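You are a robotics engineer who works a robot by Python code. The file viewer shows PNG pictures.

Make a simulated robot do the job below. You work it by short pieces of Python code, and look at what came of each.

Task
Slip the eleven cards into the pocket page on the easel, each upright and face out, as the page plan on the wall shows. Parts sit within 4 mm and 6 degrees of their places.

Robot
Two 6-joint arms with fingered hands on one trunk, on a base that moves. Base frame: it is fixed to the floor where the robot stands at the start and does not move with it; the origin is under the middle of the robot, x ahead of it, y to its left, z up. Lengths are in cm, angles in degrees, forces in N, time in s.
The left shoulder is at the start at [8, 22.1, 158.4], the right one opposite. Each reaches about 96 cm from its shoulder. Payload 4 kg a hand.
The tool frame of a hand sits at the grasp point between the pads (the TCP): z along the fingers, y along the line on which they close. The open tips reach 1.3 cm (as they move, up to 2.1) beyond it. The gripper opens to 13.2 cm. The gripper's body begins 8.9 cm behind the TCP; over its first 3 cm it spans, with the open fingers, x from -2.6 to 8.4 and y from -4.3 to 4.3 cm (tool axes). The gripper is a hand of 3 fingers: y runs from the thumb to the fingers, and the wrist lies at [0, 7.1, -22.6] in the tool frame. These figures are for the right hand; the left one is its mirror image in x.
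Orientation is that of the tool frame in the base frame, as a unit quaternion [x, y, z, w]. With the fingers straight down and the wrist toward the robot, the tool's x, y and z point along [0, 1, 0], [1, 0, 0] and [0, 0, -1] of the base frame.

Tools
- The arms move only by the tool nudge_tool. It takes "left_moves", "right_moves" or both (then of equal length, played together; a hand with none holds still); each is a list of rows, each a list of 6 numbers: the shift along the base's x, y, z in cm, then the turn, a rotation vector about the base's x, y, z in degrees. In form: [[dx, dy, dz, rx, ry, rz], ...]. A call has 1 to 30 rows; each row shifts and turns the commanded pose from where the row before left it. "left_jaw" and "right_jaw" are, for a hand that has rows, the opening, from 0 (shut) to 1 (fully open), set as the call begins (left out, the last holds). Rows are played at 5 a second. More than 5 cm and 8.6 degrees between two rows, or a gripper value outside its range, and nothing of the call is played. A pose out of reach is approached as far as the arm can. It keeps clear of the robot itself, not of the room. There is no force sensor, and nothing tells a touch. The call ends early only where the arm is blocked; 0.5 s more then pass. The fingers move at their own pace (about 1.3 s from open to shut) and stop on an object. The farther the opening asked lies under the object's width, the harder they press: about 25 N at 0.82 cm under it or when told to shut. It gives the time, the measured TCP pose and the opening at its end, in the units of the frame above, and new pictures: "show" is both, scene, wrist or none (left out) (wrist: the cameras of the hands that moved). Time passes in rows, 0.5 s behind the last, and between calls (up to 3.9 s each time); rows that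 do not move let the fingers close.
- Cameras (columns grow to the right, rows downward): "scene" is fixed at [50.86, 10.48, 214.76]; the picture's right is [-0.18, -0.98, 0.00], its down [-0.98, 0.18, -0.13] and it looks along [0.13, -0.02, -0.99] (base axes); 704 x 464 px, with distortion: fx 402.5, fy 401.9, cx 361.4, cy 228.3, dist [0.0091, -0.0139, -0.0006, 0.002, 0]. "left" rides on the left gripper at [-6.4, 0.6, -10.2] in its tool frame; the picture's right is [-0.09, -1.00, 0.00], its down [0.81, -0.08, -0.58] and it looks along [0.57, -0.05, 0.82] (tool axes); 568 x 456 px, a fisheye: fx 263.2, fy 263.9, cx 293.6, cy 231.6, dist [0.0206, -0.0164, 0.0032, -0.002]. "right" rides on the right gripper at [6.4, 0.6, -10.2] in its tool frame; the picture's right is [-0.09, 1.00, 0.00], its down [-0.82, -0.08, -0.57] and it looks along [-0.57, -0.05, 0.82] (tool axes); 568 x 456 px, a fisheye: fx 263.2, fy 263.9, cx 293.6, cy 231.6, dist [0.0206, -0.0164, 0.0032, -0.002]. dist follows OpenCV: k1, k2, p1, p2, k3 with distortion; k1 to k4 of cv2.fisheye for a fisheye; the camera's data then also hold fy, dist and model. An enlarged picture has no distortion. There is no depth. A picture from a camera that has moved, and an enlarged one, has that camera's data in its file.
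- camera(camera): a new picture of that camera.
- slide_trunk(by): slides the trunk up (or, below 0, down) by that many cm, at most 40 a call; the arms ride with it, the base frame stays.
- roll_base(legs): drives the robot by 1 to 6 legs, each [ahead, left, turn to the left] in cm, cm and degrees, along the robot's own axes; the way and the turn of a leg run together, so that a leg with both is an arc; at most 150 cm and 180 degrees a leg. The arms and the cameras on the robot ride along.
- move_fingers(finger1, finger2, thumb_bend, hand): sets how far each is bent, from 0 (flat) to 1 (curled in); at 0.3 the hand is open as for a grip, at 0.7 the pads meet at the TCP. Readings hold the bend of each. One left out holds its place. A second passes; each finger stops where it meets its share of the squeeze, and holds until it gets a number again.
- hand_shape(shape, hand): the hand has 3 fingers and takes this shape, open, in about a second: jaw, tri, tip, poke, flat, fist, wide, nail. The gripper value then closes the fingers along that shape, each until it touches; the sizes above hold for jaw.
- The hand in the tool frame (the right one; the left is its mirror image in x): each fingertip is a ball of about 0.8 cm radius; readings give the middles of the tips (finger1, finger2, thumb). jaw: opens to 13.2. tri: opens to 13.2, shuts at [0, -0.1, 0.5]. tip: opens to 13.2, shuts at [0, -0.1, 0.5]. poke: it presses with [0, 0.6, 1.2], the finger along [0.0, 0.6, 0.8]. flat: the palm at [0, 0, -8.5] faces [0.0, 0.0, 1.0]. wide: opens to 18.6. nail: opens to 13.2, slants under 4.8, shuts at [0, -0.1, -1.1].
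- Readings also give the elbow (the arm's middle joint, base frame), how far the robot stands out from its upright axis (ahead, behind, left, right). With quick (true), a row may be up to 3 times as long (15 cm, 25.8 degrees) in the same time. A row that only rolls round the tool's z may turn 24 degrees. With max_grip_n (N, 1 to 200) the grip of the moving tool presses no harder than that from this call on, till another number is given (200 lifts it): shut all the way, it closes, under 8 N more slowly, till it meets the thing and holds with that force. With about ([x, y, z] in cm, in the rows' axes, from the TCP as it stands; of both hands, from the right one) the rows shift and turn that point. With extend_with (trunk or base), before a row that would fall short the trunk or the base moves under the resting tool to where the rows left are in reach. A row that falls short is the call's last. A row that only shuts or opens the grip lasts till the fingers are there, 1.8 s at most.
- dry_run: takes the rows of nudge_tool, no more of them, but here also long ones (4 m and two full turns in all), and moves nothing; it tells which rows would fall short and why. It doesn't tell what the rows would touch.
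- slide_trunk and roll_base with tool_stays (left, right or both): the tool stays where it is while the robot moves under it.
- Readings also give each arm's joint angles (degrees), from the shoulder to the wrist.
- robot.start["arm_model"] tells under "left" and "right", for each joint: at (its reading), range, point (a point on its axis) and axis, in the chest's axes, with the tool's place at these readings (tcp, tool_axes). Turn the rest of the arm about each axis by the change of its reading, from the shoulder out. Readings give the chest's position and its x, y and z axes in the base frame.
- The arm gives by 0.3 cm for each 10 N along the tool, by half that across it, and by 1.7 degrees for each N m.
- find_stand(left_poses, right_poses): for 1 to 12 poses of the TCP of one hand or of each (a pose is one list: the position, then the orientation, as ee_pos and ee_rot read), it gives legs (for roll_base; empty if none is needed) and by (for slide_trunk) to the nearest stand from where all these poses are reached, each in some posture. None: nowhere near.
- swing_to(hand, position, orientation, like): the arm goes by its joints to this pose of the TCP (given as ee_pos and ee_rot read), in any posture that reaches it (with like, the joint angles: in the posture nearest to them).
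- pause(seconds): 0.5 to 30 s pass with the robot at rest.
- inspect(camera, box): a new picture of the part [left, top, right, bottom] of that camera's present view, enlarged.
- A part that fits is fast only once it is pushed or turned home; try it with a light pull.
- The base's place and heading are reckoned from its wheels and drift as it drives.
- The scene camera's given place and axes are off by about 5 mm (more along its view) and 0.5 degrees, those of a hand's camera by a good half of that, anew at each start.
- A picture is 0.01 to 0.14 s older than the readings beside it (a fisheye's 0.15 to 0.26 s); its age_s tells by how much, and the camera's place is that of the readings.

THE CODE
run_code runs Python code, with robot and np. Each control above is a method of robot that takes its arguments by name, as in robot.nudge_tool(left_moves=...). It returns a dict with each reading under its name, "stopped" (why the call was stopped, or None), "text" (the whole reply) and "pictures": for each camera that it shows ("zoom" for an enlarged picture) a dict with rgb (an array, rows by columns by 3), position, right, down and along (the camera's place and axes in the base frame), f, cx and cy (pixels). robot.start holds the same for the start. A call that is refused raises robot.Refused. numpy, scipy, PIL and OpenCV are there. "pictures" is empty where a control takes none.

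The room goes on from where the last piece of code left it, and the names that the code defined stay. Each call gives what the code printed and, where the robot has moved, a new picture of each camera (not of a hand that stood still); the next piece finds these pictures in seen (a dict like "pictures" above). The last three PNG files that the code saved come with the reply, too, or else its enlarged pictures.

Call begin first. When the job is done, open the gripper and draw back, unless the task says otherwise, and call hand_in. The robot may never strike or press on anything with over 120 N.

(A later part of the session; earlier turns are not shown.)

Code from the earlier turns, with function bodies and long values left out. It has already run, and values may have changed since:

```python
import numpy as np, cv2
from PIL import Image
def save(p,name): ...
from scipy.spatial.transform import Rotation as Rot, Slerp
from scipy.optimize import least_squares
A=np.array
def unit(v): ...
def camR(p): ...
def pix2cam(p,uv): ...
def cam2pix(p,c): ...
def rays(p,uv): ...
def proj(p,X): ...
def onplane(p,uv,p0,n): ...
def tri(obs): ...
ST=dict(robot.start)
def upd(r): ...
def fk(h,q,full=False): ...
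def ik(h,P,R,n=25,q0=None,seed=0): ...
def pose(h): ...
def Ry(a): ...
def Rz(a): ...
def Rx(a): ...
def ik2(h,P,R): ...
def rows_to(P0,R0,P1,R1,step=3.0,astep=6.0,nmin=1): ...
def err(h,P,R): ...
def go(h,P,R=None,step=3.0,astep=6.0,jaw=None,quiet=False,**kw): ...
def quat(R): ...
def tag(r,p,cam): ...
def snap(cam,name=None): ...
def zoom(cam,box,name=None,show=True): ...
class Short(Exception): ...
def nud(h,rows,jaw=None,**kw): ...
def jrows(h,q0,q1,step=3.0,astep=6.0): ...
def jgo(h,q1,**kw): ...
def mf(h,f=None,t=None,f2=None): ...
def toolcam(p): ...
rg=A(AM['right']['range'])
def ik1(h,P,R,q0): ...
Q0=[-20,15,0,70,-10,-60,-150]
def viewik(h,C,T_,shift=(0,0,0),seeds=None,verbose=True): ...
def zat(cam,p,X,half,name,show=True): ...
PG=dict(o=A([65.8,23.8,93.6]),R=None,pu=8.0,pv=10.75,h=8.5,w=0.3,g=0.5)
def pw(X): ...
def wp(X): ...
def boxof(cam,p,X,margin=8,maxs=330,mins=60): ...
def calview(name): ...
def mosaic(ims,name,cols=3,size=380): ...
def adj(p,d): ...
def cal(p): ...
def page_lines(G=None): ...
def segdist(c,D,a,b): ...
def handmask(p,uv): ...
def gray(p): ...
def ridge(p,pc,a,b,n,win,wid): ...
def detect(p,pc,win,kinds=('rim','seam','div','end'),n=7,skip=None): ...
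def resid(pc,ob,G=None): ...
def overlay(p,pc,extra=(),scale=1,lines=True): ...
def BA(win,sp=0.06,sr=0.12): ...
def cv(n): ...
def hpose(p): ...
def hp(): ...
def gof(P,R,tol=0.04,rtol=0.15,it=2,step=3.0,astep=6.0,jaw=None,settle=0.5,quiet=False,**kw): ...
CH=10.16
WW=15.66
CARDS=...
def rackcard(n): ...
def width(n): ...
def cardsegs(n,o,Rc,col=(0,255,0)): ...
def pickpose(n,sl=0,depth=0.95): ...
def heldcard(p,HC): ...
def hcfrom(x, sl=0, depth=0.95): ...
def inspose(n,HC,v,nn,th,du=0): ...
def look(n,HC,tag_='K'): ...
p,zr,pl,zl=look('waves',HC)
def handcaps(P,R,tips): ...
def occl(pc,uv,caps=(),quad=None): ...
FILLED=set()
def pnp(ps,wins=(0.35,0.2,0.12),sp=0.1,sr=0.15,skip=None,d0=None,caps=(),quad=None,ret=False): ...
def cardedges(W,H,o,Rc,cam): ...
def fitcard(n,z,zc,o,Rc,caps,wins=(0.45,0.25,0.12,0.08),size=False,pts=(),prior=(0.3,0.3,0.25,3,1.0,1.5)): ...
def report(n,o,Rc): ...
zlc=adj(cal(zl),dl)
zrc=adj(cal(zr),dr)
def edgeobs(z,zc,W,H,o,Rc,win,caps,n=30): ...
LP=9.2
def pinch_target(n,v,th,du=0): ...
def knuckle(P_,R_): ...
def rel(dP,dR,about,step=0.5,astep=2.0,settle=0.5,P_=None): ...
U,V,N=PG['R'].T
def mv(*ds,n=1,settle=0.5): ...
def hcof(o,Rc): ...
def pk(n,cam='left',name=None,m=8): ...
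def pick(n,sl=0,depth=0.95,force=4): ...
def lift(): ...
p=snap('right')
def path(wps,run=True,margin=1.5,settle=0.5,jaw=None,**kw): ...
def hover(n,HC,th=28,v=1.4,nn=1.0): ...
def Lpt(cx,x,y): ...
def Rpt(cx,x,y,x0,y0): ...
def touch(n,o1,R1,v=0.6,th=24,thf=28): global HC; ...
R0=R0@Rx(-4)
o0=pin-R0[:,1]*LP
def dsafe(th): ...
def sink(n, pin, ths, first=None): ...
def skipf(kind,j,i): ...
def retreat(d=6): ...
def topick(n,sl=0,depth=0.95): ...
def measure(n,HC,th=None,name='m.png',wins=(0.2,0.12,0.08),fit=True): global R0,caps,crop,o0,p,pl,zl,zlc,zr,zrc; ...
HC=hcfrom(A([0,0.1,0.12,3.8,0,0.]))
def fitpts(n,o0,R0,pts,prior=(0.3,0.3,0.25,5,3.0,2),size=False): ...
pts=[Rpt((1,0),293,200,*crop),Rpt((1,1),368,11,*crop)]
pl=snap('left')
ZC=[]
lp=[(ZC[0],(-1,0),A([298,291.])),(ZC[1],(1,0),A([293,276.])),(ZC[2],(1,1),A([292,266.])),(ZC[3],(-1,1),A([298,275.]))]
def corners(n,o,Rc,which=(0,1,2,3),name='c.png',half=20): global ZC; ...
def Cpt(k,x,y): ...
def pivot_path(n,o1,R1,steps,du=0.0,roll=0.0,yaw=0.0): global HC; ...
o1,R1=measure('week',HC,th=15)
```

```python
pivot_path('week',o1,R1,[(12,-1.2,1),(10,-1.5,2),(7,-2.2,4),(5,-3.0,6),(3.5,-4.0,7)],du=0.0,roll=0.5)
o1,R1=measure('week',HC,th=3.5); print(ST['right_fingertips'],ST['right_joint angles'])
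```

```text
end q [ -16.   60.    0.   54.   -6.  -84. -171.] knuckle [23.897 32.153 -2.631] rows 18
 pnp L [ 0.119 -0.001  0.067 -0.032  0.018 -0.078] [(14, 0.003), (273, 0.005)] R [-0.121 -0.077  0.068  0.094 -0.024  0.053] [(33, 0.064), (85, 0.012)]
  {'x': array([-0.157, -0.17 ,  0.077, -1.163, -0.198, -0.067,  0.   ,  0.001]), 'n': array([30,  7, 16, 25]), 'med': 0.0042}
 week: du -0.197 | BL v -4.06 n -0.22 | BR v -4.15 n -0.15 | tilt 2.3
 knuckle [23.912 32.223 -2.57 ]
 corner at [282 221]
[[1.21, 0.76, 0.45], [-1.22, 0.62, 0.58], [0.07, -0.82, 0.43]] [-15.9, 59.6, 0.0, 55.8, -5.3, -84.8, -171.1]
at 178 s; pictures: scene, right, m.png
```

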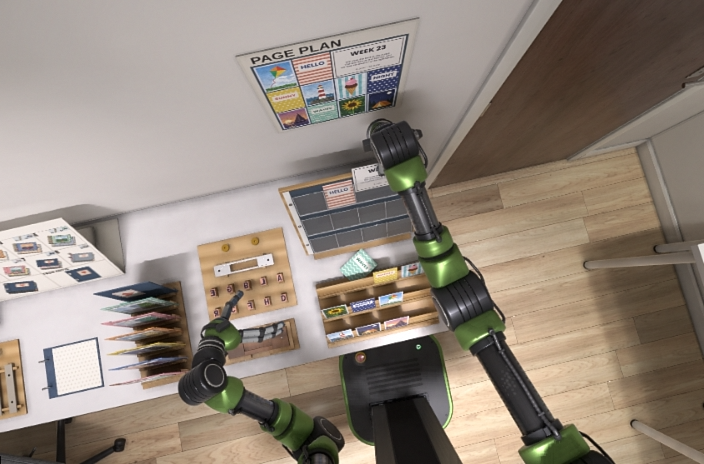

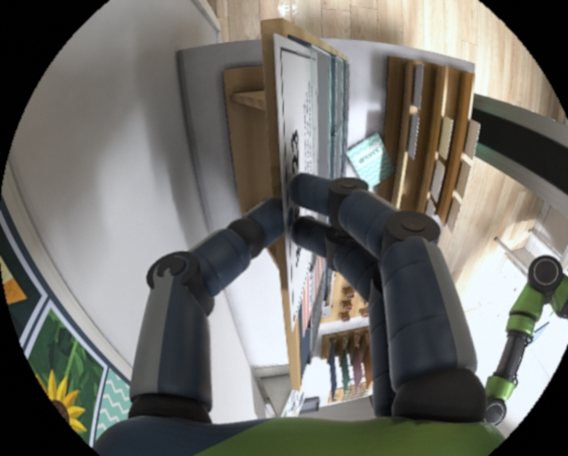

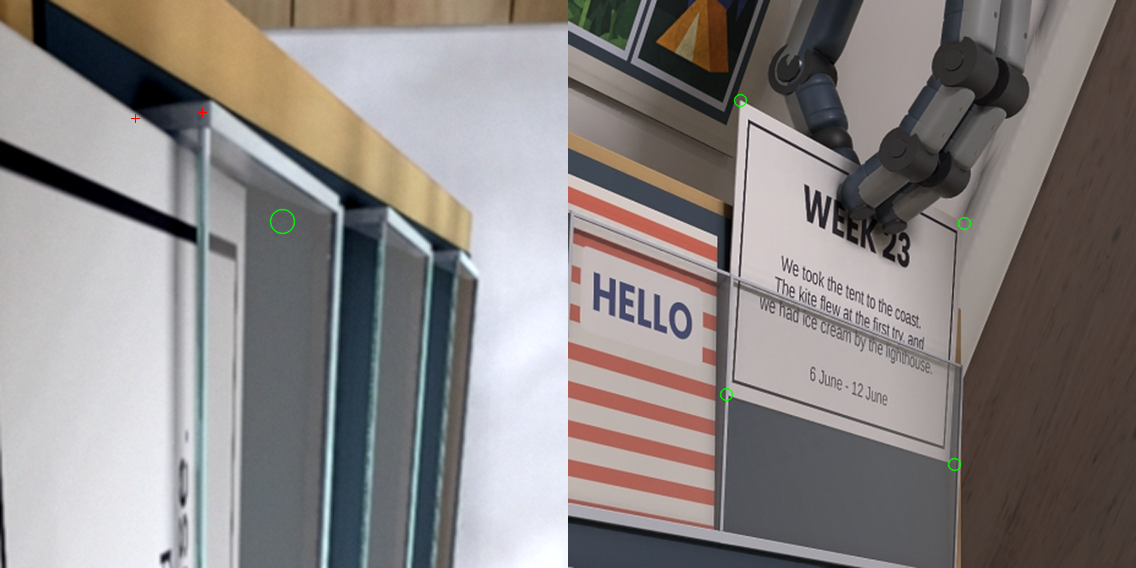

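```python
def release(jaw=0.07):
    nud('right',[[0]*6]*5,jaw=0.0,max_grip_n=1); upd(robot.pause(seconds=1.0))
    nud('right',[[0]*6],jaw=jaw); upd(robot.pause(seconds=0.7)); print(' open',ST['right_fingertips'],ST['right_gripper_width'])
release(); save(dict(rgb=pk('week')['rgb'][::-1,::-1]),'a.png')
for sl in(0,10,15,20,25):
    HCk=hcfrom(A([0,0.1,0.12,3.8,0,0.]),sl); out=[]
    for v,th,tn in((0.6,24,0),(-1.2,14,0),(-3,5,0),(-3,5,4),(-4,3.5,7)):
        R=PG['R']@Rx(28-tn)@HCk[1].T; pin=pinch_target('kite',v,th); P=pin-R@(HCk[0]+HCk[1][:,1]*LP)
        q,ok=ik1('right',P,R,Q0); out.append((ok,round(q[3]),round(q[5]),round(q[6])))
    print(sl,out,ik1('right',*pickpose('kite',sl),Q0))
```

```text
open [[1.19, 1.31, 0.5], [-1.22, 1.31, 0.61], [0.05, -1.4, 0.53]] 0.84
0 [(np.True_, 35, -74, -150), (np.True_, 28, -69, -148), (np.True_, 15, -61, -145), (np.False_, 12, -62, -146), (np.False_, 12, -62, -147)] (array([ -30.185,    6.024,    0.   ,   98.225,   -9.217,  -86.475, -153.056]), np.True_)
10 [(np.True_, 47, -75, -149), (np.True_, 43, -71, -149), (np.True_, 39, -67, -148), (np.True_, 26, -65, -148), (np.False_, 12, -59, -147)] (array([ -25.192,    3.213,    0.   ,  101.044,   -0.689,  -82.533, -152.128]), np.True_)
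15 [(np.True_, 52, -75, -149), (np.True_, 48, -71, -149), (np.True_, 44, -68, -148), (np.True_, 35, -67, -148), (np.True_, 25, -64, -148)] (array([ -22.629,    1.837,    0.   ,  101.954,    3.731,  -80.337, -151.95 ]), np.True_)
20 [(np.True_, 55, -74, -148), (np.True_, 52, -71, -148), (np.True_, 48, -67, -148), (np.True_, 40, -67, -148), (np.True_, 33, -66, -148)] (array([ -20.048,    0.496,    0.   ,  102.522,    8.265,  -78.031, -152.007]), np.True_)
25 [(np.True_, 58, -73, -147), (np.True_, 55, -70, -147), (np.True_, 51, -66, -148), (np.True_, 45, -67, -148), (np.True_, 39, -66, -148)] (array([ -17.47 ,   -0.794,    0.   ,  102.743,   12.925,  -75.653, -152.328]), np.True_)
at 182 s; pictures: scene, right, a.png
```

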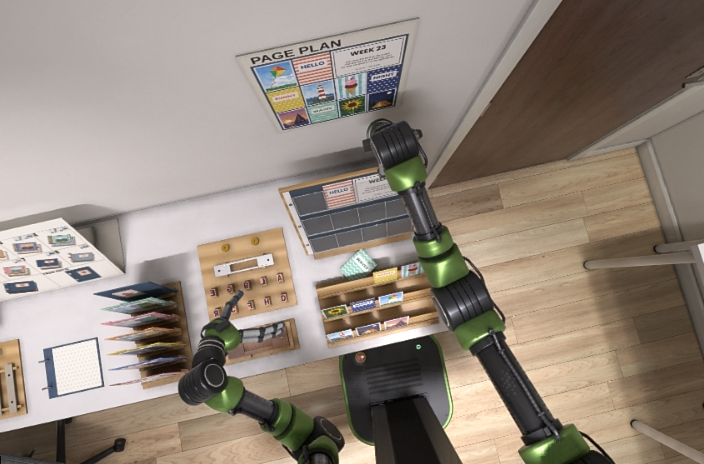

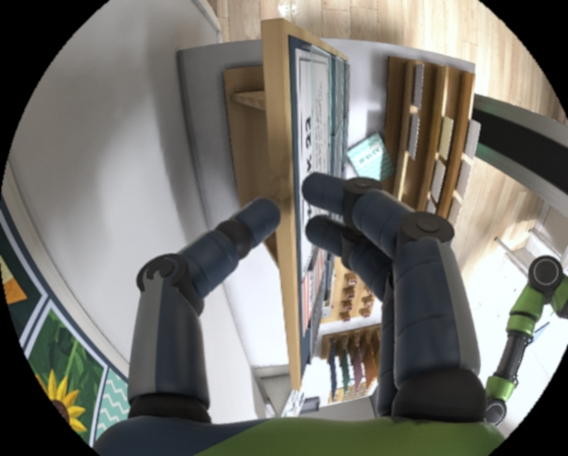

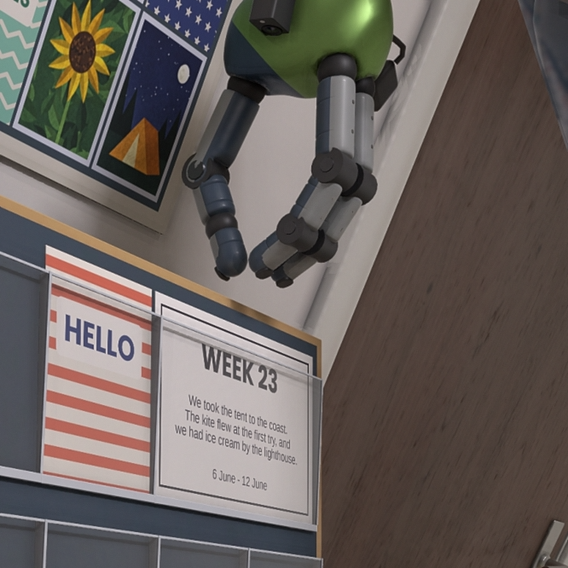

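```python
FILLED|={(2,2),(2,3)}
retreat(); topick('kite'); pick('kite',force=6); lift()
HC=hcfrom(A([0,0.1,0.12,3.8,0,0.]))
hover('kite',HC,th=30); print(ST['right_fingertips'])
o1,R1=measure('kite',HC); corners('kite',o1,R1)
```

```text
at [45.046  2.867 90.555] err [-0.074  0.084 -0.058] [0.036 0.053 0.083] q [-30.3, 5.6, 0.0, 98.7, -9.3, -86.4, -152.9] w 2.08
[[1.14, 0.61, 0.5], [-1.09, 0.44, 0.48], [0.01, -0.84, 0.46]] [0.71, 0.71, 0.71]
 margin 12.6 q [-34.4, 65.8, 0.0, 52.0, -20.9, -81.6, -151.7] err [-0.07  -0.084  0.041]
[[1.23, 0.66, 0.59], [-1.16, 0.45, 0.43], [0.01, -0.82, 0.42]]
 pnp L [ 0.105  0.002  0.077 -0.027  0.035 -0.087] [(13, 0.006), (253, 0.006)] R [-0.104  0.069  0.051 -0.115 -0.058  0.144] [(54, 0.068), (24, 0.01)]
  {'x': array([ 0.16 ,  0.125, -0.229,  1.753, -1.746, -0.373,  0.   , -0.002]), 'n': array([30, 21,  8, 28]), 'med': 0.0037}
 kite: du 0.214 | BL v 1.85 n 0.61 | BR v 1.71 n 0.80 | tilt 31.8
 knuckle [ 4.083 36.876  3.869]
 corner at [281 222]
at 205 s; pictures: scene, right, m.png, c.png
```

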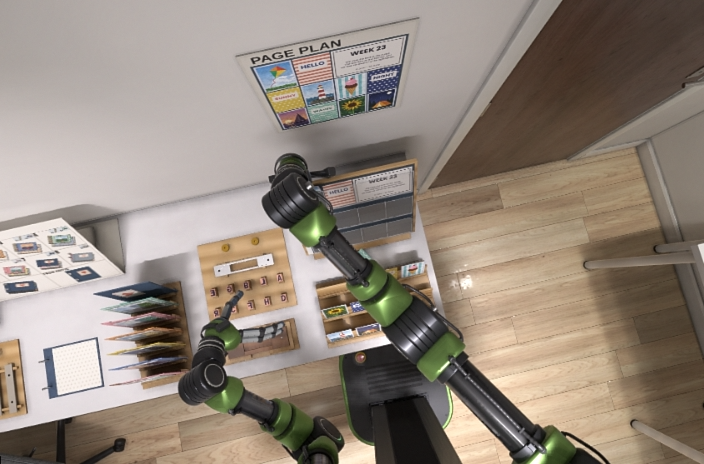

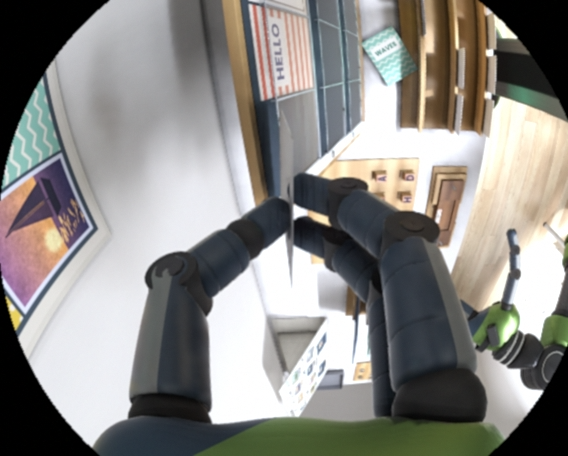

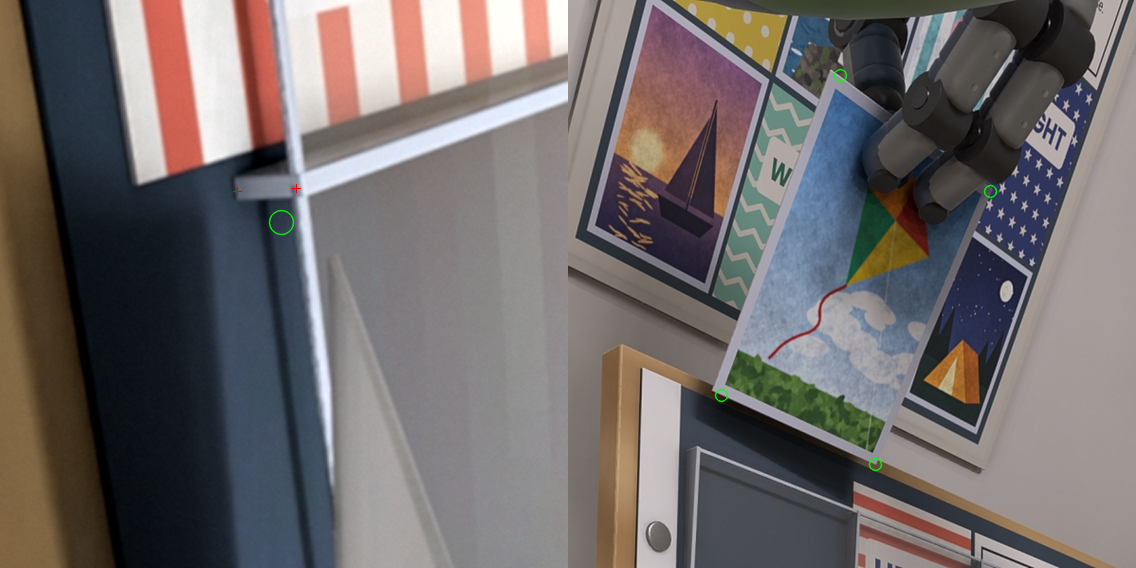

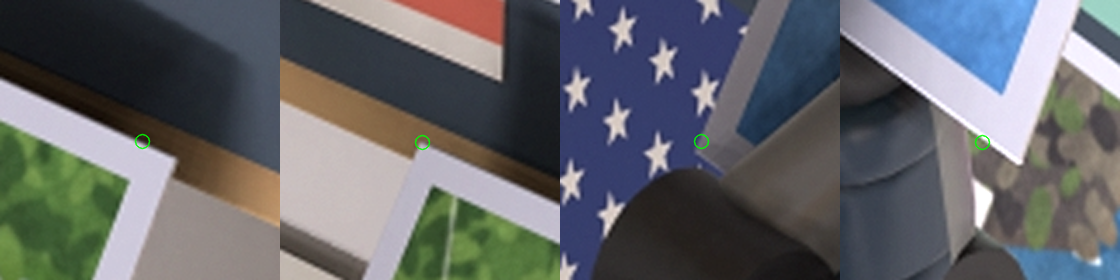

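```python
o1,R1=fitpts('kite',o0,R0,[Cpt(0,176,160),Cpt(1,421,143),Cpt(2,694,153),Cpt(3,1021,164),Rpt((1,0),333,257,*crop)],prior=(1,1,1,8,5.0,4)); report('kite',o1,R1)
touch('kite',o1,R1,v=0.65,th=23,thf=32); print(ST['right_fingertips'],ST['right_joint angles'])
o1,R1=measure('kite',HC,th=23,wins=(0.15,0.1,0.08)); corners('kite',o1,R1)
```

```text
x [-0.08   0.155 -0.232  1.676 -6.335 -0.378  0.   ] res sig [-0.1 -0.  -0.7 -0.   0.  -0.1 -0.  -0.3 -0.2  0.4]
 kite: du -0.016 | BL v 2.02 n 0.37 | BR v 1.57 n 1.08 | tilt 31.7
 move [ 2.038  0.086 -1.507] [-0.847 -0.33   6.24 ] knuckle [ 3.593 36.369  1.429]
[[1.23, 0.66, 0.59], [-1.22, 0.49, 0.56], [0.01, -0.82, 0.42]] [-33.2, 68.2, 0.0, 44.3, -17.3, -74.7, -156.9]
 pnp L [ 0.091 -0.004  0.056 -0.038  0.05  -0.075] [(6, 0.018), (244, 0.005)] R [-0.036  0.015 -0.064  0.02   0.13   0.091] [(46, 0.047), (5, 0.004)]
  {'x': array([-0.298,  0.079,  0.205,  0.057,  0.9  ,  2.385,  0.   ,  0.002]), 'n': array([29, 23, 10,  5]), 'med': 0.0016}
 kite: du -0.185 | BL v 0.48 n -0.44 | BR v 0.80 n -0.42 | tilt 23.1
 knuckle [ 3.355 36.344  1.279]
 corner at [282 221]
at 208 s; pictures: scene, right, m.png, c.png
```

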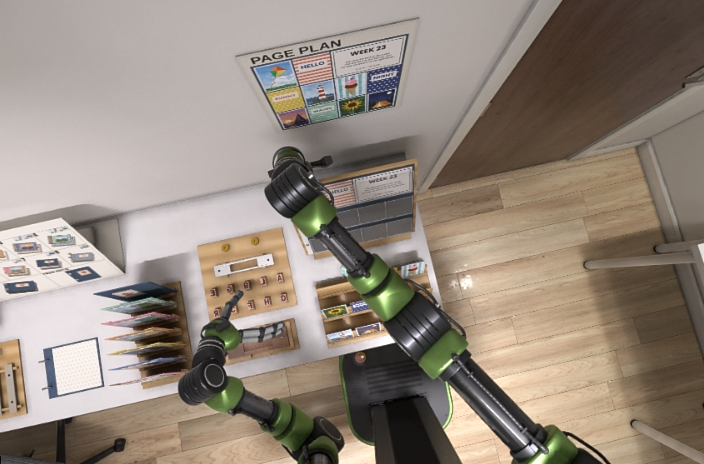

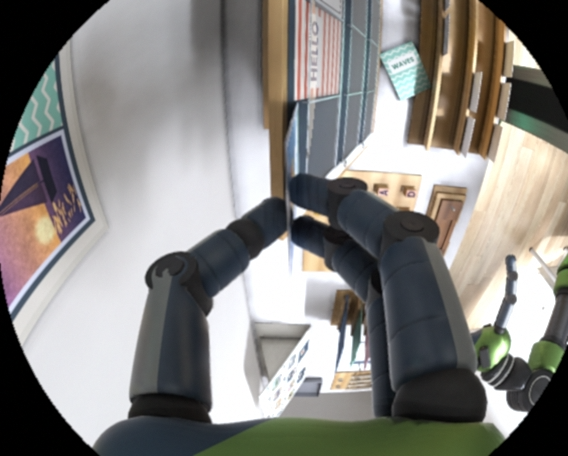

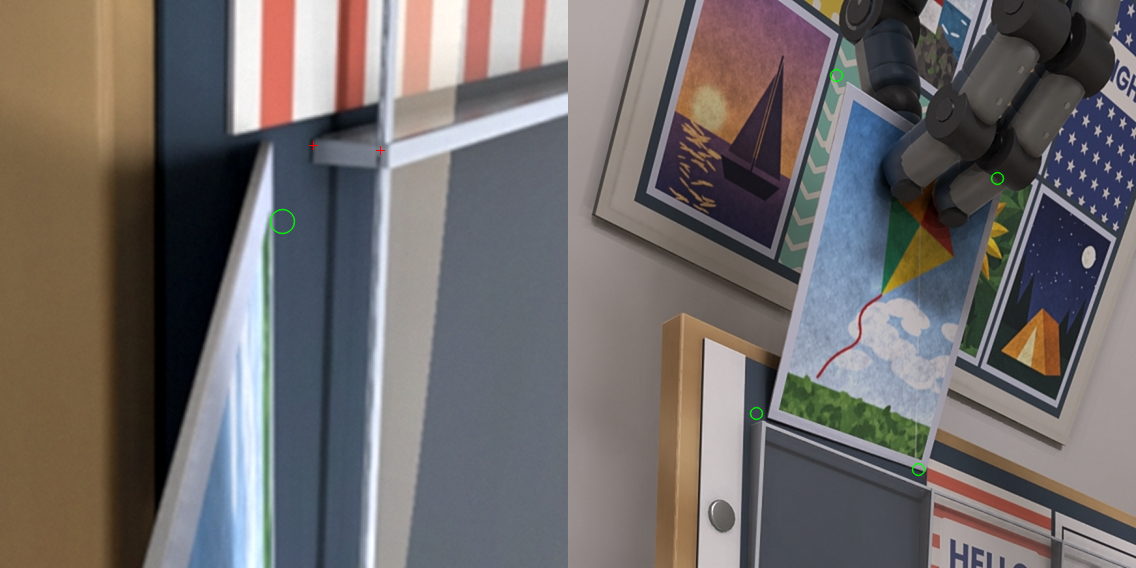

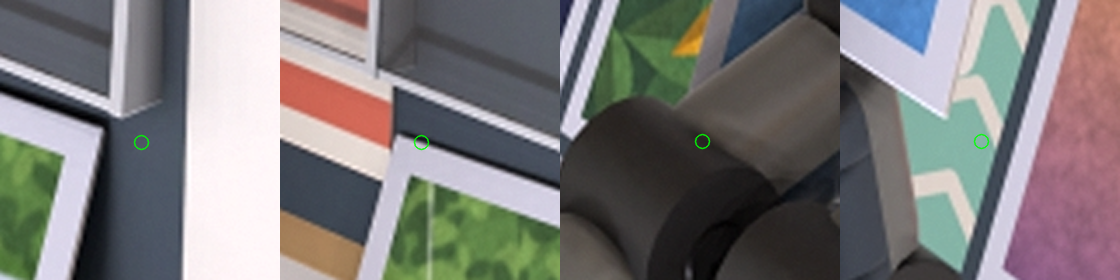

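```python
o1,R1=fitpts('kite',o0,R0,[Cpt(0,104,129),Cpt(1,398,135),Cpt(3,947,117),Rpt((1,0),266,143,*crop)],prior=(1,1,1,8,5.0,4)); c=report('kite',o1,R1)
Ph,Rh=hpose(p); print('in hand',Rh.T@R1, Rh.T@(o1+R1[:,1]*LP-Ph))
```

```text
x [ 0.166  0.109  0.095 -0.111  1.429  2.461  0.   ] res sig [ 0.   0.1 -0.2 -0.1 -0.  -0.1 -0.1  0.1]
 kite: du 0.292 | BL v 0.52 n -0.47 | BR v 0.88 n -0.51 | tilt 22.9
in hand [[ 0.996 -0.021 -0.084]
 [ 0.082 -0.061  0.995]
 [-0.026 -0.998 -0.059]] [0.077 0.005 0.079]
at 208 s; pictures: none, as the robot has not moved
```

```python
def tilt(R1): M=PG['R'].T@R1; return np.degrees(np.arctan2(M[2,1],M[1,1]))
def align(n,o1,R1,v=0.5,th=None,du=0):
    global HC
    Ph,Rh=hpose(p); HC=hcof(o1,R1); pin=o1+R1[:,1]*LP; t=tilt(R1); th=t if th is None else th
    dR=PG['R']@Rx(t)@R1.T; dP=pinch_target(n,v,th,du)-pin; print(' align',PG['R'].T@dP,PG['R'].T@np.degrees(Rot.from_matrix(dR).as_rotvec()))
    nud('right',rows_to(np.zeros(3),np.eye(3),dP,dR,0.15,0.7),about=(pin-Ph).tolist()); upd(robot.pause(seconds=0.5))
align('kite',o1,R1,v=0.55,th=22)
o1,R1=measure('kite',HC,th=22,wins=(0.15,0.1,0.08)); corners('kite',o1,R1)
```

```text
align [ 0.088 -0.084 -0.159] [ 0.027 -0.289 -2.688]
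 pnp L [ 0.098 -0.007  0.05  -0.037  0.041 -0.085] [(6, 0.007), (244, 0.006)] R [-0.084  0.012 -0.001  0.01  -0.067  0.094] [(43, 0.055), (23, 0.004)]
  {'x': array([-0.027, -0.069,  0.057,  1.544,  0.012,  0.725,  0.   ,  0.   ]), 'n': array([29,  9,  3,  8]), 'med': 0.0048}
 kite: du 0.216 | BL v 0.53 n -0.62 | BR v 0.67 n -0.61 | tilt 23.5
 knuckle [ 3.755 36.33   1.258]
 corner at [281 220]
at 210 s; pictures: scene, m.png, c.png
```

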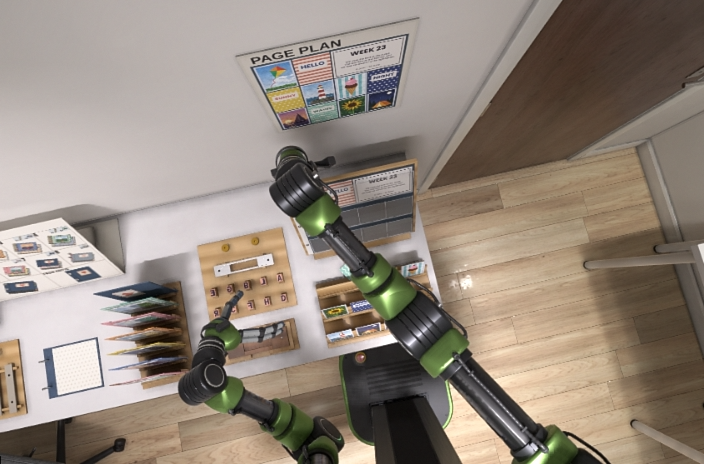

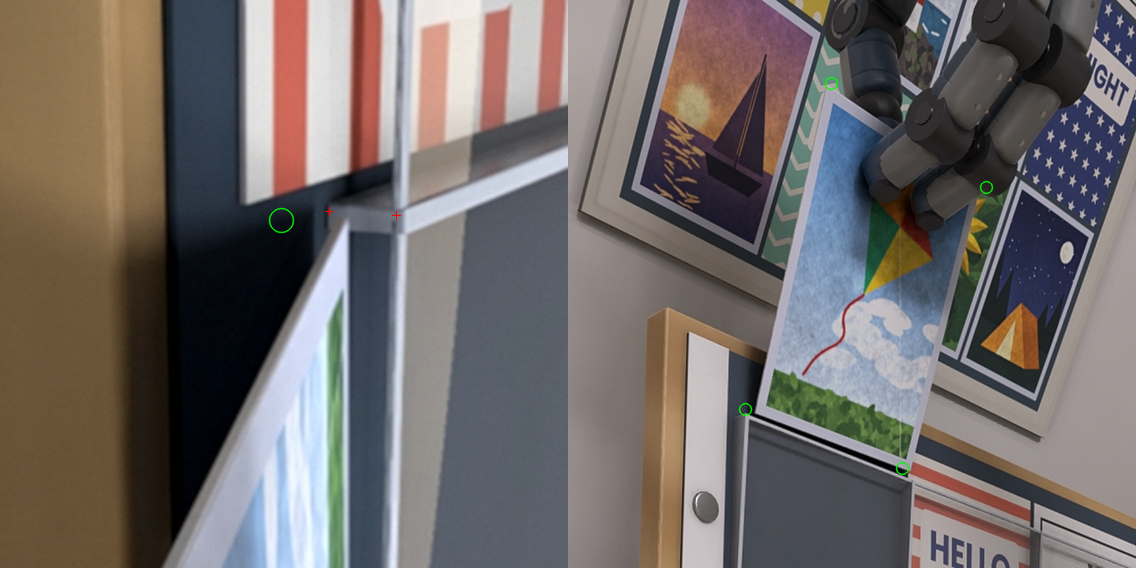

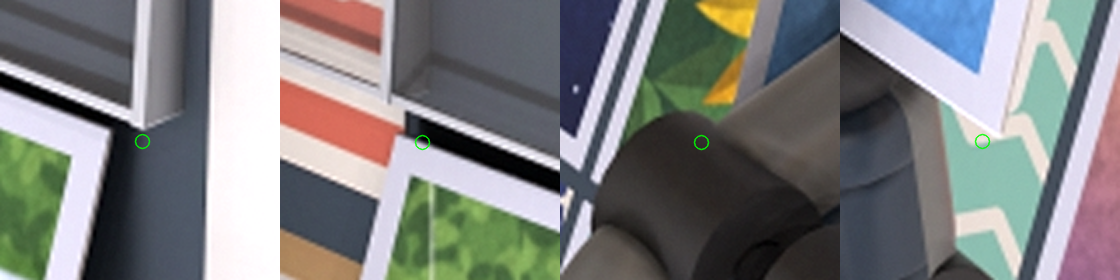

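```python
o1,R1=fitpts('kite',o0,R0,[Cpt(0,111,131),Cpt(1,399,135),Cpt(3,1002,135),Rpt((1,0),346,215,*crop)],prior=(1,1,1,8,5.0,4)); c=report('kite',o1,R1)
Ph,Rh=hpose(p); print('in hand',Rh.T@R1, Rh.T@(o1+R1[:,1]*LP-Ph)); print('hand in page',PG['R'].T@Rh,wp(Ph),ST['right_fingertips'],ST['right_ee_pos'],Ph)
```

```text
x [-0.019 -0.098 -0.164 -2.634  0.331  0.808  0.   ] res sig [ 0.   0.  -1.2 -0.4 -0.  -0.1 -0.4  0.4]
 kite: du 0.241 | BL v 0.33 n -0.19 | BR v 0.50 n -0.22 | tilt 19.4
in hand [[ 0.996 -0.03  -0.079]
 [ 0.075 -0.128  0.989]
 [-0.039 -0.991 -0.125]] [ 0.074 -0.151  0.191]
hand in page [[ 0.996  0.088 -0.022]
 [ 0.02  -0.447 -0.894]
 [-0.089  0.89  -0.447]] [[ 4.027 30.83   3.075]] [[1.2, 0.65, 0.55], [-1.14, 0.54, 0.51], [0.01, -0.82, 0.42]] [76.05, 20.73, 122.79] [ 76.039  20.65  122.818]
at 210 s; pictures: none, as the robot has not moved
```

```python
def align(n,o1,R1,v=0.5,nn=-0.4,du=0,th=None):
    global HC
    Ph,Rh=hpose(p); HC=hcof(o1,R1); t=tilt(R1) if th is None else th; _,_,j,i=CARDS[n]
    dR=PG['R']@Rx(t)@R1.T; dP=pw([(i+.5)*PG['pu']+du,j*PG['pv']+v,nn])[0]-o1; print(' align',PG['R'].T@dP,PG['R'].T@np.degrees(Rot.from_matrix(dR).as_rotvec()))
    nud('right',rows_to(np.zeros(3),np.eye(3),dP,dR,0.2,0.8),about=(o1-Ph).tolist()); upd(robot.pause(seconds=0.5))
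align('kite',o1,R1,v=0.45,nn=-0.38)
o1,R1=measure('kite',HC,wins=(0.15,0.1,0.08)); corners('kite',o1,R1)
```

```text
align [-0.241  0.035 -0.177] [ 0.006 -0.221 -1.238]
 pnp L [ 0.085 -0.008  0.044 -0.044  0.051 -0.069] [(5, 0.015), (245, 0.006)] R [-0.065 -0.018  0.015 -0.001 -0.025  0.049] [(40, 0.058), (28, 0.005)]
  {'x': array([-0.075, -0.035,  0.118,  1.253,  0.728, -1.218,  0.   ,  0.001]), 'n': array([30, 30, 10, 28]), 'med': 0.0031}
 kite: du -0.213 | BL v 0.56 n -0.39 | BR v 0.42 n -0.51 | tilt 20.7
 knuckle [ 3.925 36.412  1.13 ]
 corner at [280 222]
at 211 s; pictures: scene, m.png, c.png
```

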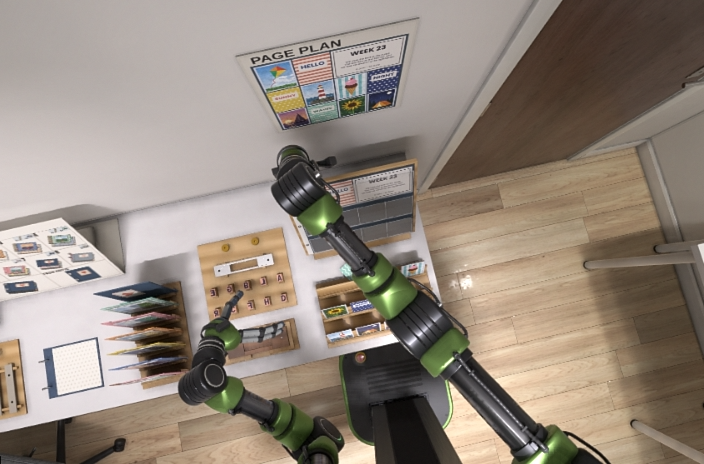

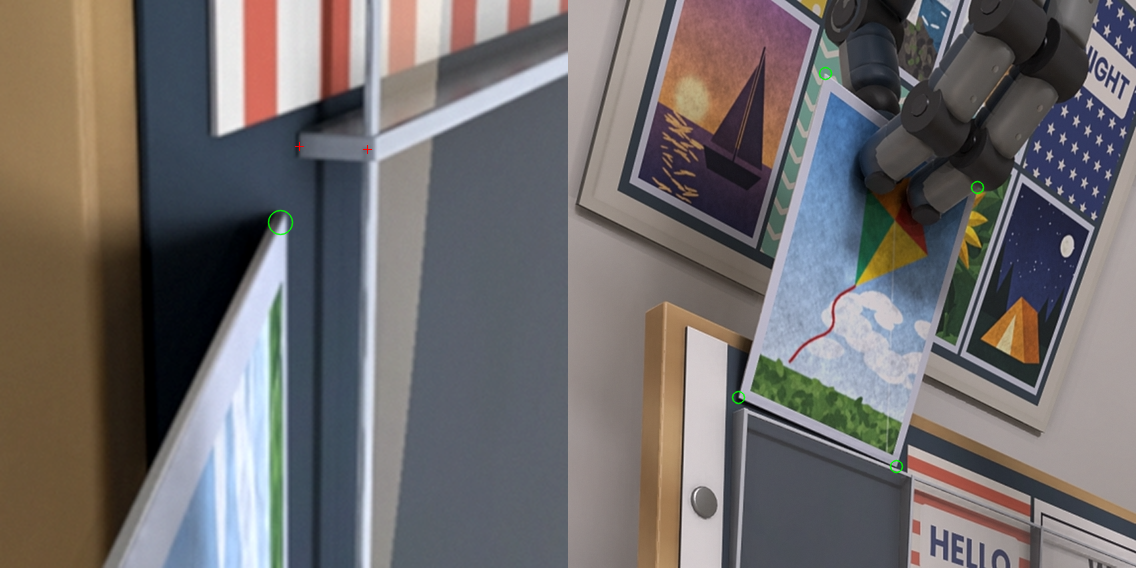

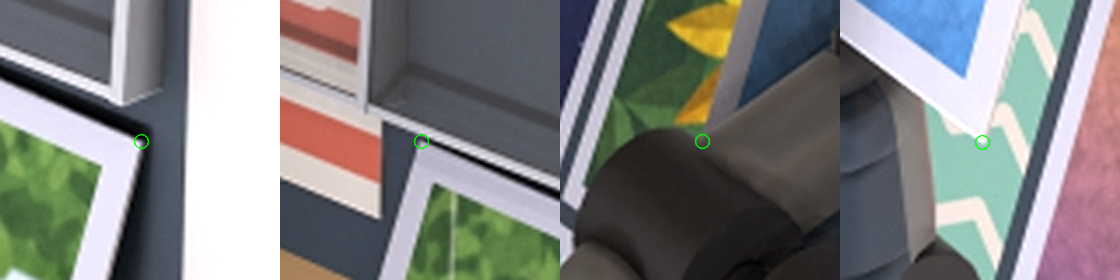

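```python
HC=hcof(o1,R1)
mv(N*0.35+V*0.1,n=2); nud('right',[[0]*6]*5,jaw=0.0,max_grip_n=12); upd(robot.pause(seconds=1.0)); print(ST['right_fingertips'])
mv(U*0.17,n=2,settle=1.0)
o1,R1=measure('kite',HC,wins=(0.15,0.1,0.08)); corners('kite',o1,R1)
```

```text
[[1.2, 0.65, 0.55], [-1.21, 0.38, 0.5], [-0.04, -0.81, 0.31]]
 pnp L [ 0.105 -0.004  0.07  -0.033  0.035 -0.087] [(11, 0.01), (249, 0.006)] R [-0.036  0.025  0.061 -0.067 -0.078  0.07 ] [(41, 0.065), (29, 0.005)]
  {'x': array([-0.087, -0.006,  0.146,  0.39 ,  1.477, -0.016, -0.   ,  0.001]), 'n': array([29,  8,  8,  8]), 'med': 0.002}
 kite: du -0.115 | BL v 0.53 n 0.11 | BR v 0.44 n -0.21 | tilt 21.1
 knuckle [ 4.13  36.44   1.444]
 corner at [282 221]
at 216 s; pictures: scene, m.png, c.png
```

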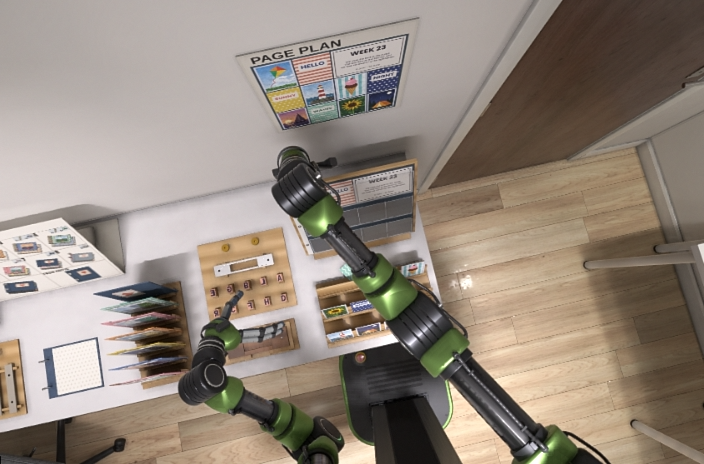

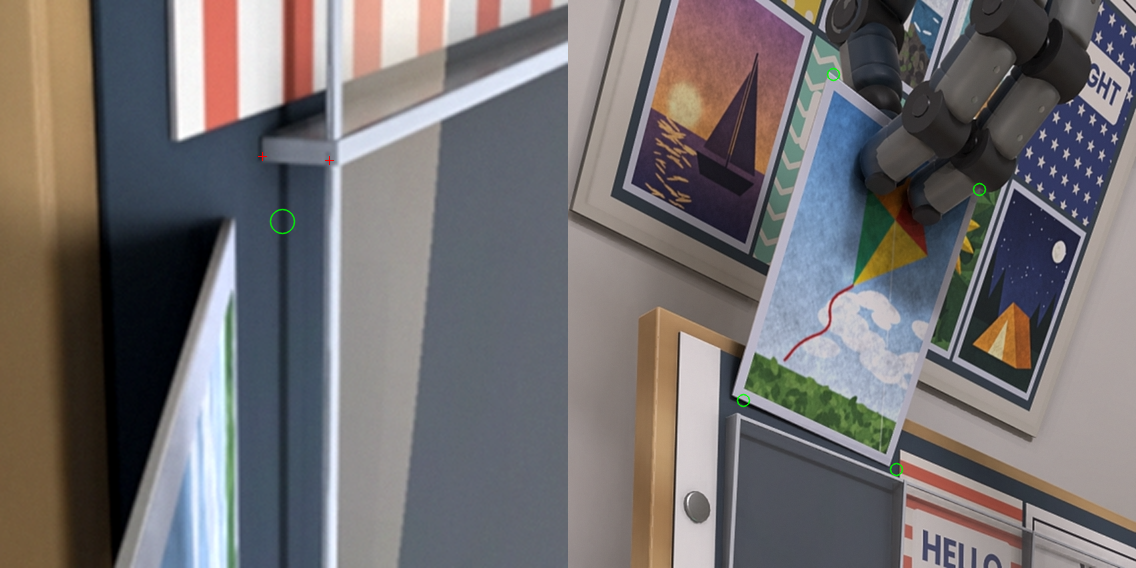

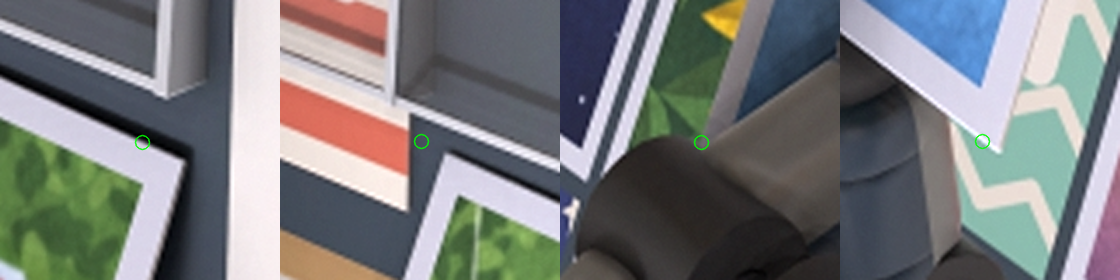

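```python
def fp(n,pts,lim=2.5):
    def un(x):
        Rr=R0@Rot.from_rotvec(np.radians(x[3:6])).as_matrix(); pin=o0+R0@(A([0,9.2,0])+x[:3]); return pin-Rr[:,1]*9.2,Rr
    def f(x):
        o,Rc=un(x); r=[x/A((0.6,0.6,0.4,8,5.0,4))]
        for pc,cx,uv in pts:
            X=o+Rc@A([cx[0]*width(n)/2,cx[1]*CH,0]); r.append((proj(pc,X)[0]-uv)/pc['f']*((X-pc['position'])@pc['along'])/(0.02 if pc['cam']=='right' else 0.04))
        return np.concatenate(r)
    s=least_squares(f,np.zeros(6)); print(' x',s.x,'res sig',np.round(s.fun[6:],1)); o,Rc=un(s.x); report(n,o,Rc); assert np.abs(s.fun[6:]).max()<lim
    return o,Rc
o1,R1=fp('kite',[Cpt(0,186,161),Cpt(1,445,153),Cpt(3,1000,152),Rpt((1,0),230,219,*crop)])
align('kite',o1,R1,v=0.45,nn=-0.55)
o1,R1=measure('kite',HC,wins=(0.25,0.15,0.08)); corners('kite',o1,R1); print(ST['right_fingertips'])
```

```text
x [-0.042  0.091 -0.032  2.78  -1.615 -0.196] res sig [-0.1  0.2 -1.4 -0.  -0.1 -0.9 -0.5  0.7]
 kite: du -0.094 | BL v 0.91 n -0.56 | BR v 0.65 n -0.51 | tilt 23.5
 align [ 0.094 -0.334 -0.015] [0.016 0.379 1.957]
 pnp L [ 0.09  -0.008  0.056 -0.041  0.052 -0.067] [(5, 0.009), (241, 0.006)] R [-0.095  0.025  0.024 -0.008 -0.162  0.097] [(44, 0.053), (24, 0.006)]
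  {'x': array([-0.341, -0.211,  0.539, -0.494,  2.308, -0.07 , -0.   ,  0.004]), 'n': array([29, 28,  9, 25]), 'med': 0.0034}
 kite: du -0.445 | BL v -0.08 n 0.09 | BR v 0.06 n -0.17 | tilt 22.8
 knuckle [ 3.609 36.087  1.424]
 corner at [281 221]
[[1.2, 0.65, 0.55], [-1.21, 0.38, 0.5], [-0.04, -0.81, 0.31]]
at 218 s; pictures: scene, m.png, c.png
```

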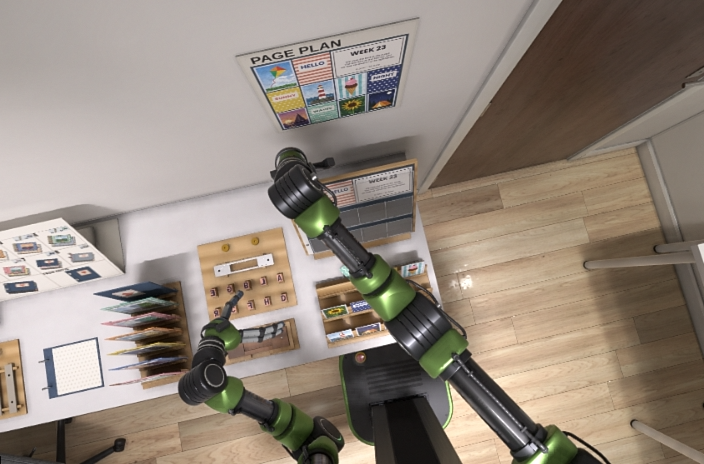

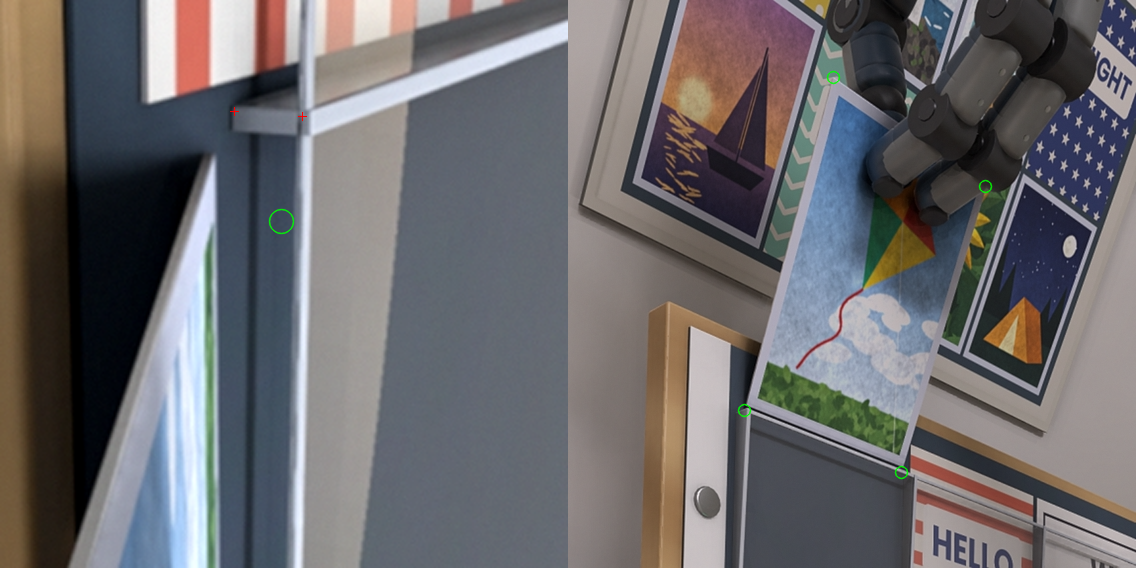

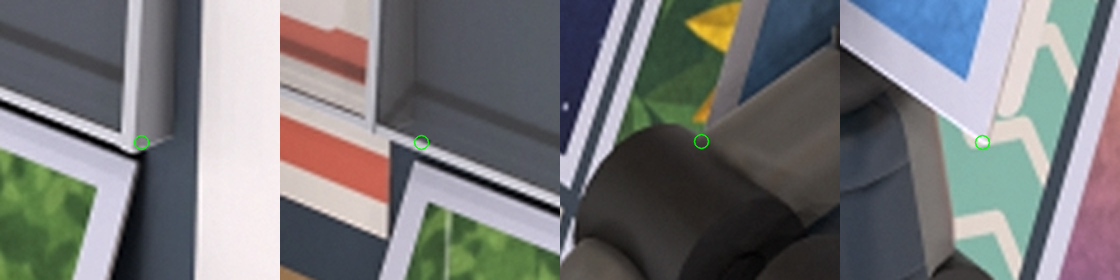

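```python
o1,R1=fp('kite',[Cpt(0,138,161),Cpt(1,414,160),Cpt(3,986,141),Rpt((1,0),209,155,*crop)])
def insert(n,o1,R1,steps):
    # translate so that the lower edge is centred; no roll change
    _,_,j,i=CARDS[n]; uc=(i+.5)*PG['pu']; du_edge=wp(o1)[0,0]-uc; du_pin=wp(o1+R1[:,1]*LP)[0,0]-uc
    assert abs(du_edge)<0.11,du_edge
    pivot_path(n,o1,R1,steps,du=du_pin-0.7*du_edge)
t=tilt(R1)
insert('kite',o1,R1,[(t,0.25,0),(t-1,-0.4,0),(19,-0.75,0),(15,-1.05,0)])
o1,R1=measure('kite',HC,th=15,wins=(0.15,0.1,0.08)); print(ST['right_fingertips'],ST['right_joint angles'])
```

```text
x [ 0.075  0.014 -0.015 -0.373  1.031  0.082] res sig [ 0.  -0.1  0.5  0.1  0.   0.2  0.2 -0.2]
 kite: du -0.006 | BL v 0.38 n -0.43 | BR v 0.47 n -0.52 | tilt 23.0
 end q [ -33.   69.    0.   40.  -17.  -71. -155.] knuckle [ 3.613 35.029  0.171] rows 9
 pnp L [ 0.086 -0.008  0.045 -0.048  0.054 -0.066] [(5, 0.003), (242, 0.006)] R [-0.031  0.066  0.004 -0.048  0.029  0.11 ] [(31, 0.082), (10, 0.026)]
  {'x': array([-0.042,  0.027,  0.028, -0.299, -0.308,  0.161,  0.   ,  0.   ]), 'n': array([30, 27, 10, 27]), 'med': 0.0017}
 kite: du 0.118 | BL v -1.10 n -0.53 | BR v -1.01 n -0.55 | tilt 14.7
 knuckle [ 3.765 35.019  0.076]
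 corner at [280 221]
[[1.25, 0.56, 0.39], [-1.21, 0.38, 0.5], [-0.04, -0.81, 0.31]] [-32.6, 67.1, 0.0, 43.3, -16.9, -72.1, -155.1]
at 220 s; pictures: scene, right, m.png
```

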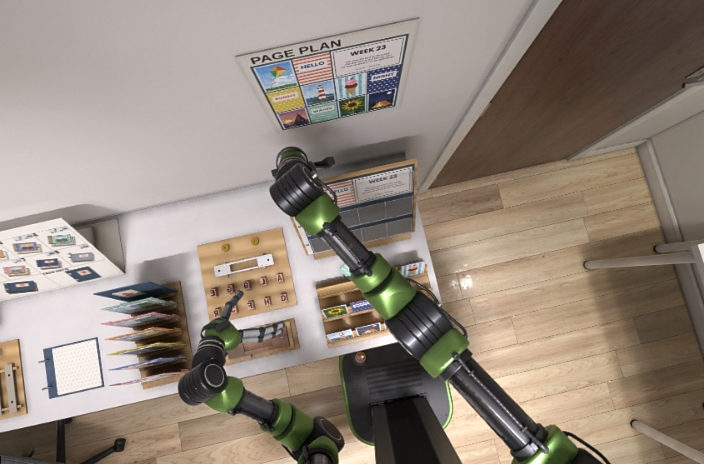

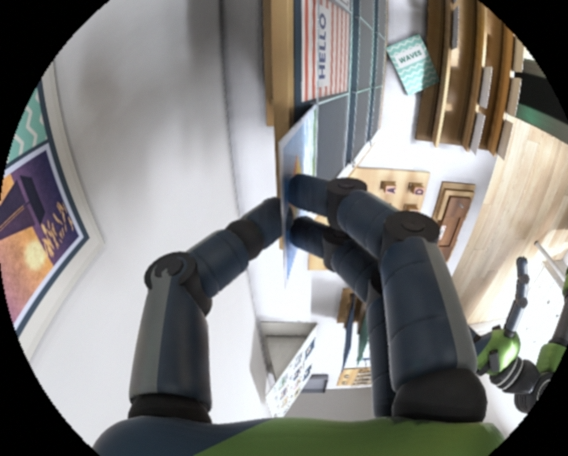

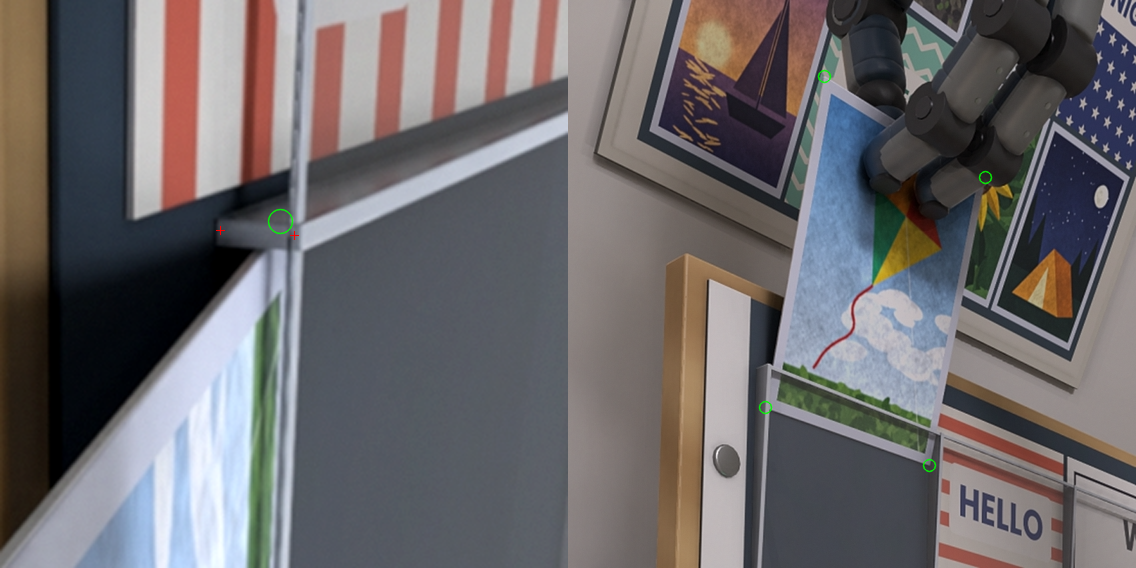

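```python
pivot_path('kite',o1,R1,[(12,-1.3,0),(9.5,-1.7,0.5),(7,-2.3,1)],du=0.0)
o1,R1=measure('kite',HC,th=7,wins=(0.15,0.1,0.08)); print(ST['right_fingertips'],ST['right_joint angles'])
```

```text
end q [ -32.   71.    0.   33.  -17.  -66. -154.] knuckle [ 3.732 33.976 -1.216] rows 8
 pnp L [ 0.081 -0.009  0.043 -0.05   0.053 -0.061] [(5, 0.013), (240, 0.006)] R [-0.175 -0.037  0.021  0.025 -0.152 -0.029] [(23, 0.081), (33, 0.007)]
  {'x': array([ 0.091,  0.065, -0.312, -0.249, -0.017,  0.07 , -0.   , -0.002]), 'n': array([30, 27, 10, 24]), 'med': 0.0023}
 kite: du 0.099 | BL v -2.30 n -0.51 | BR v -2.21 n -0.54 | tilt 6.8
 knuckle [ 3.647 33.905 -1.   ]
 corner at [281 221]
[[1.25, 0.56, 0.39], [-1.21, 0.38, 0.5], [-0.05, -0.96, 0.41]] [-32.1, 69.7, 0.0, 35.9, -16.3, -68.5, -154.2]
at 223 s; pictures: scene, right, m.png
```

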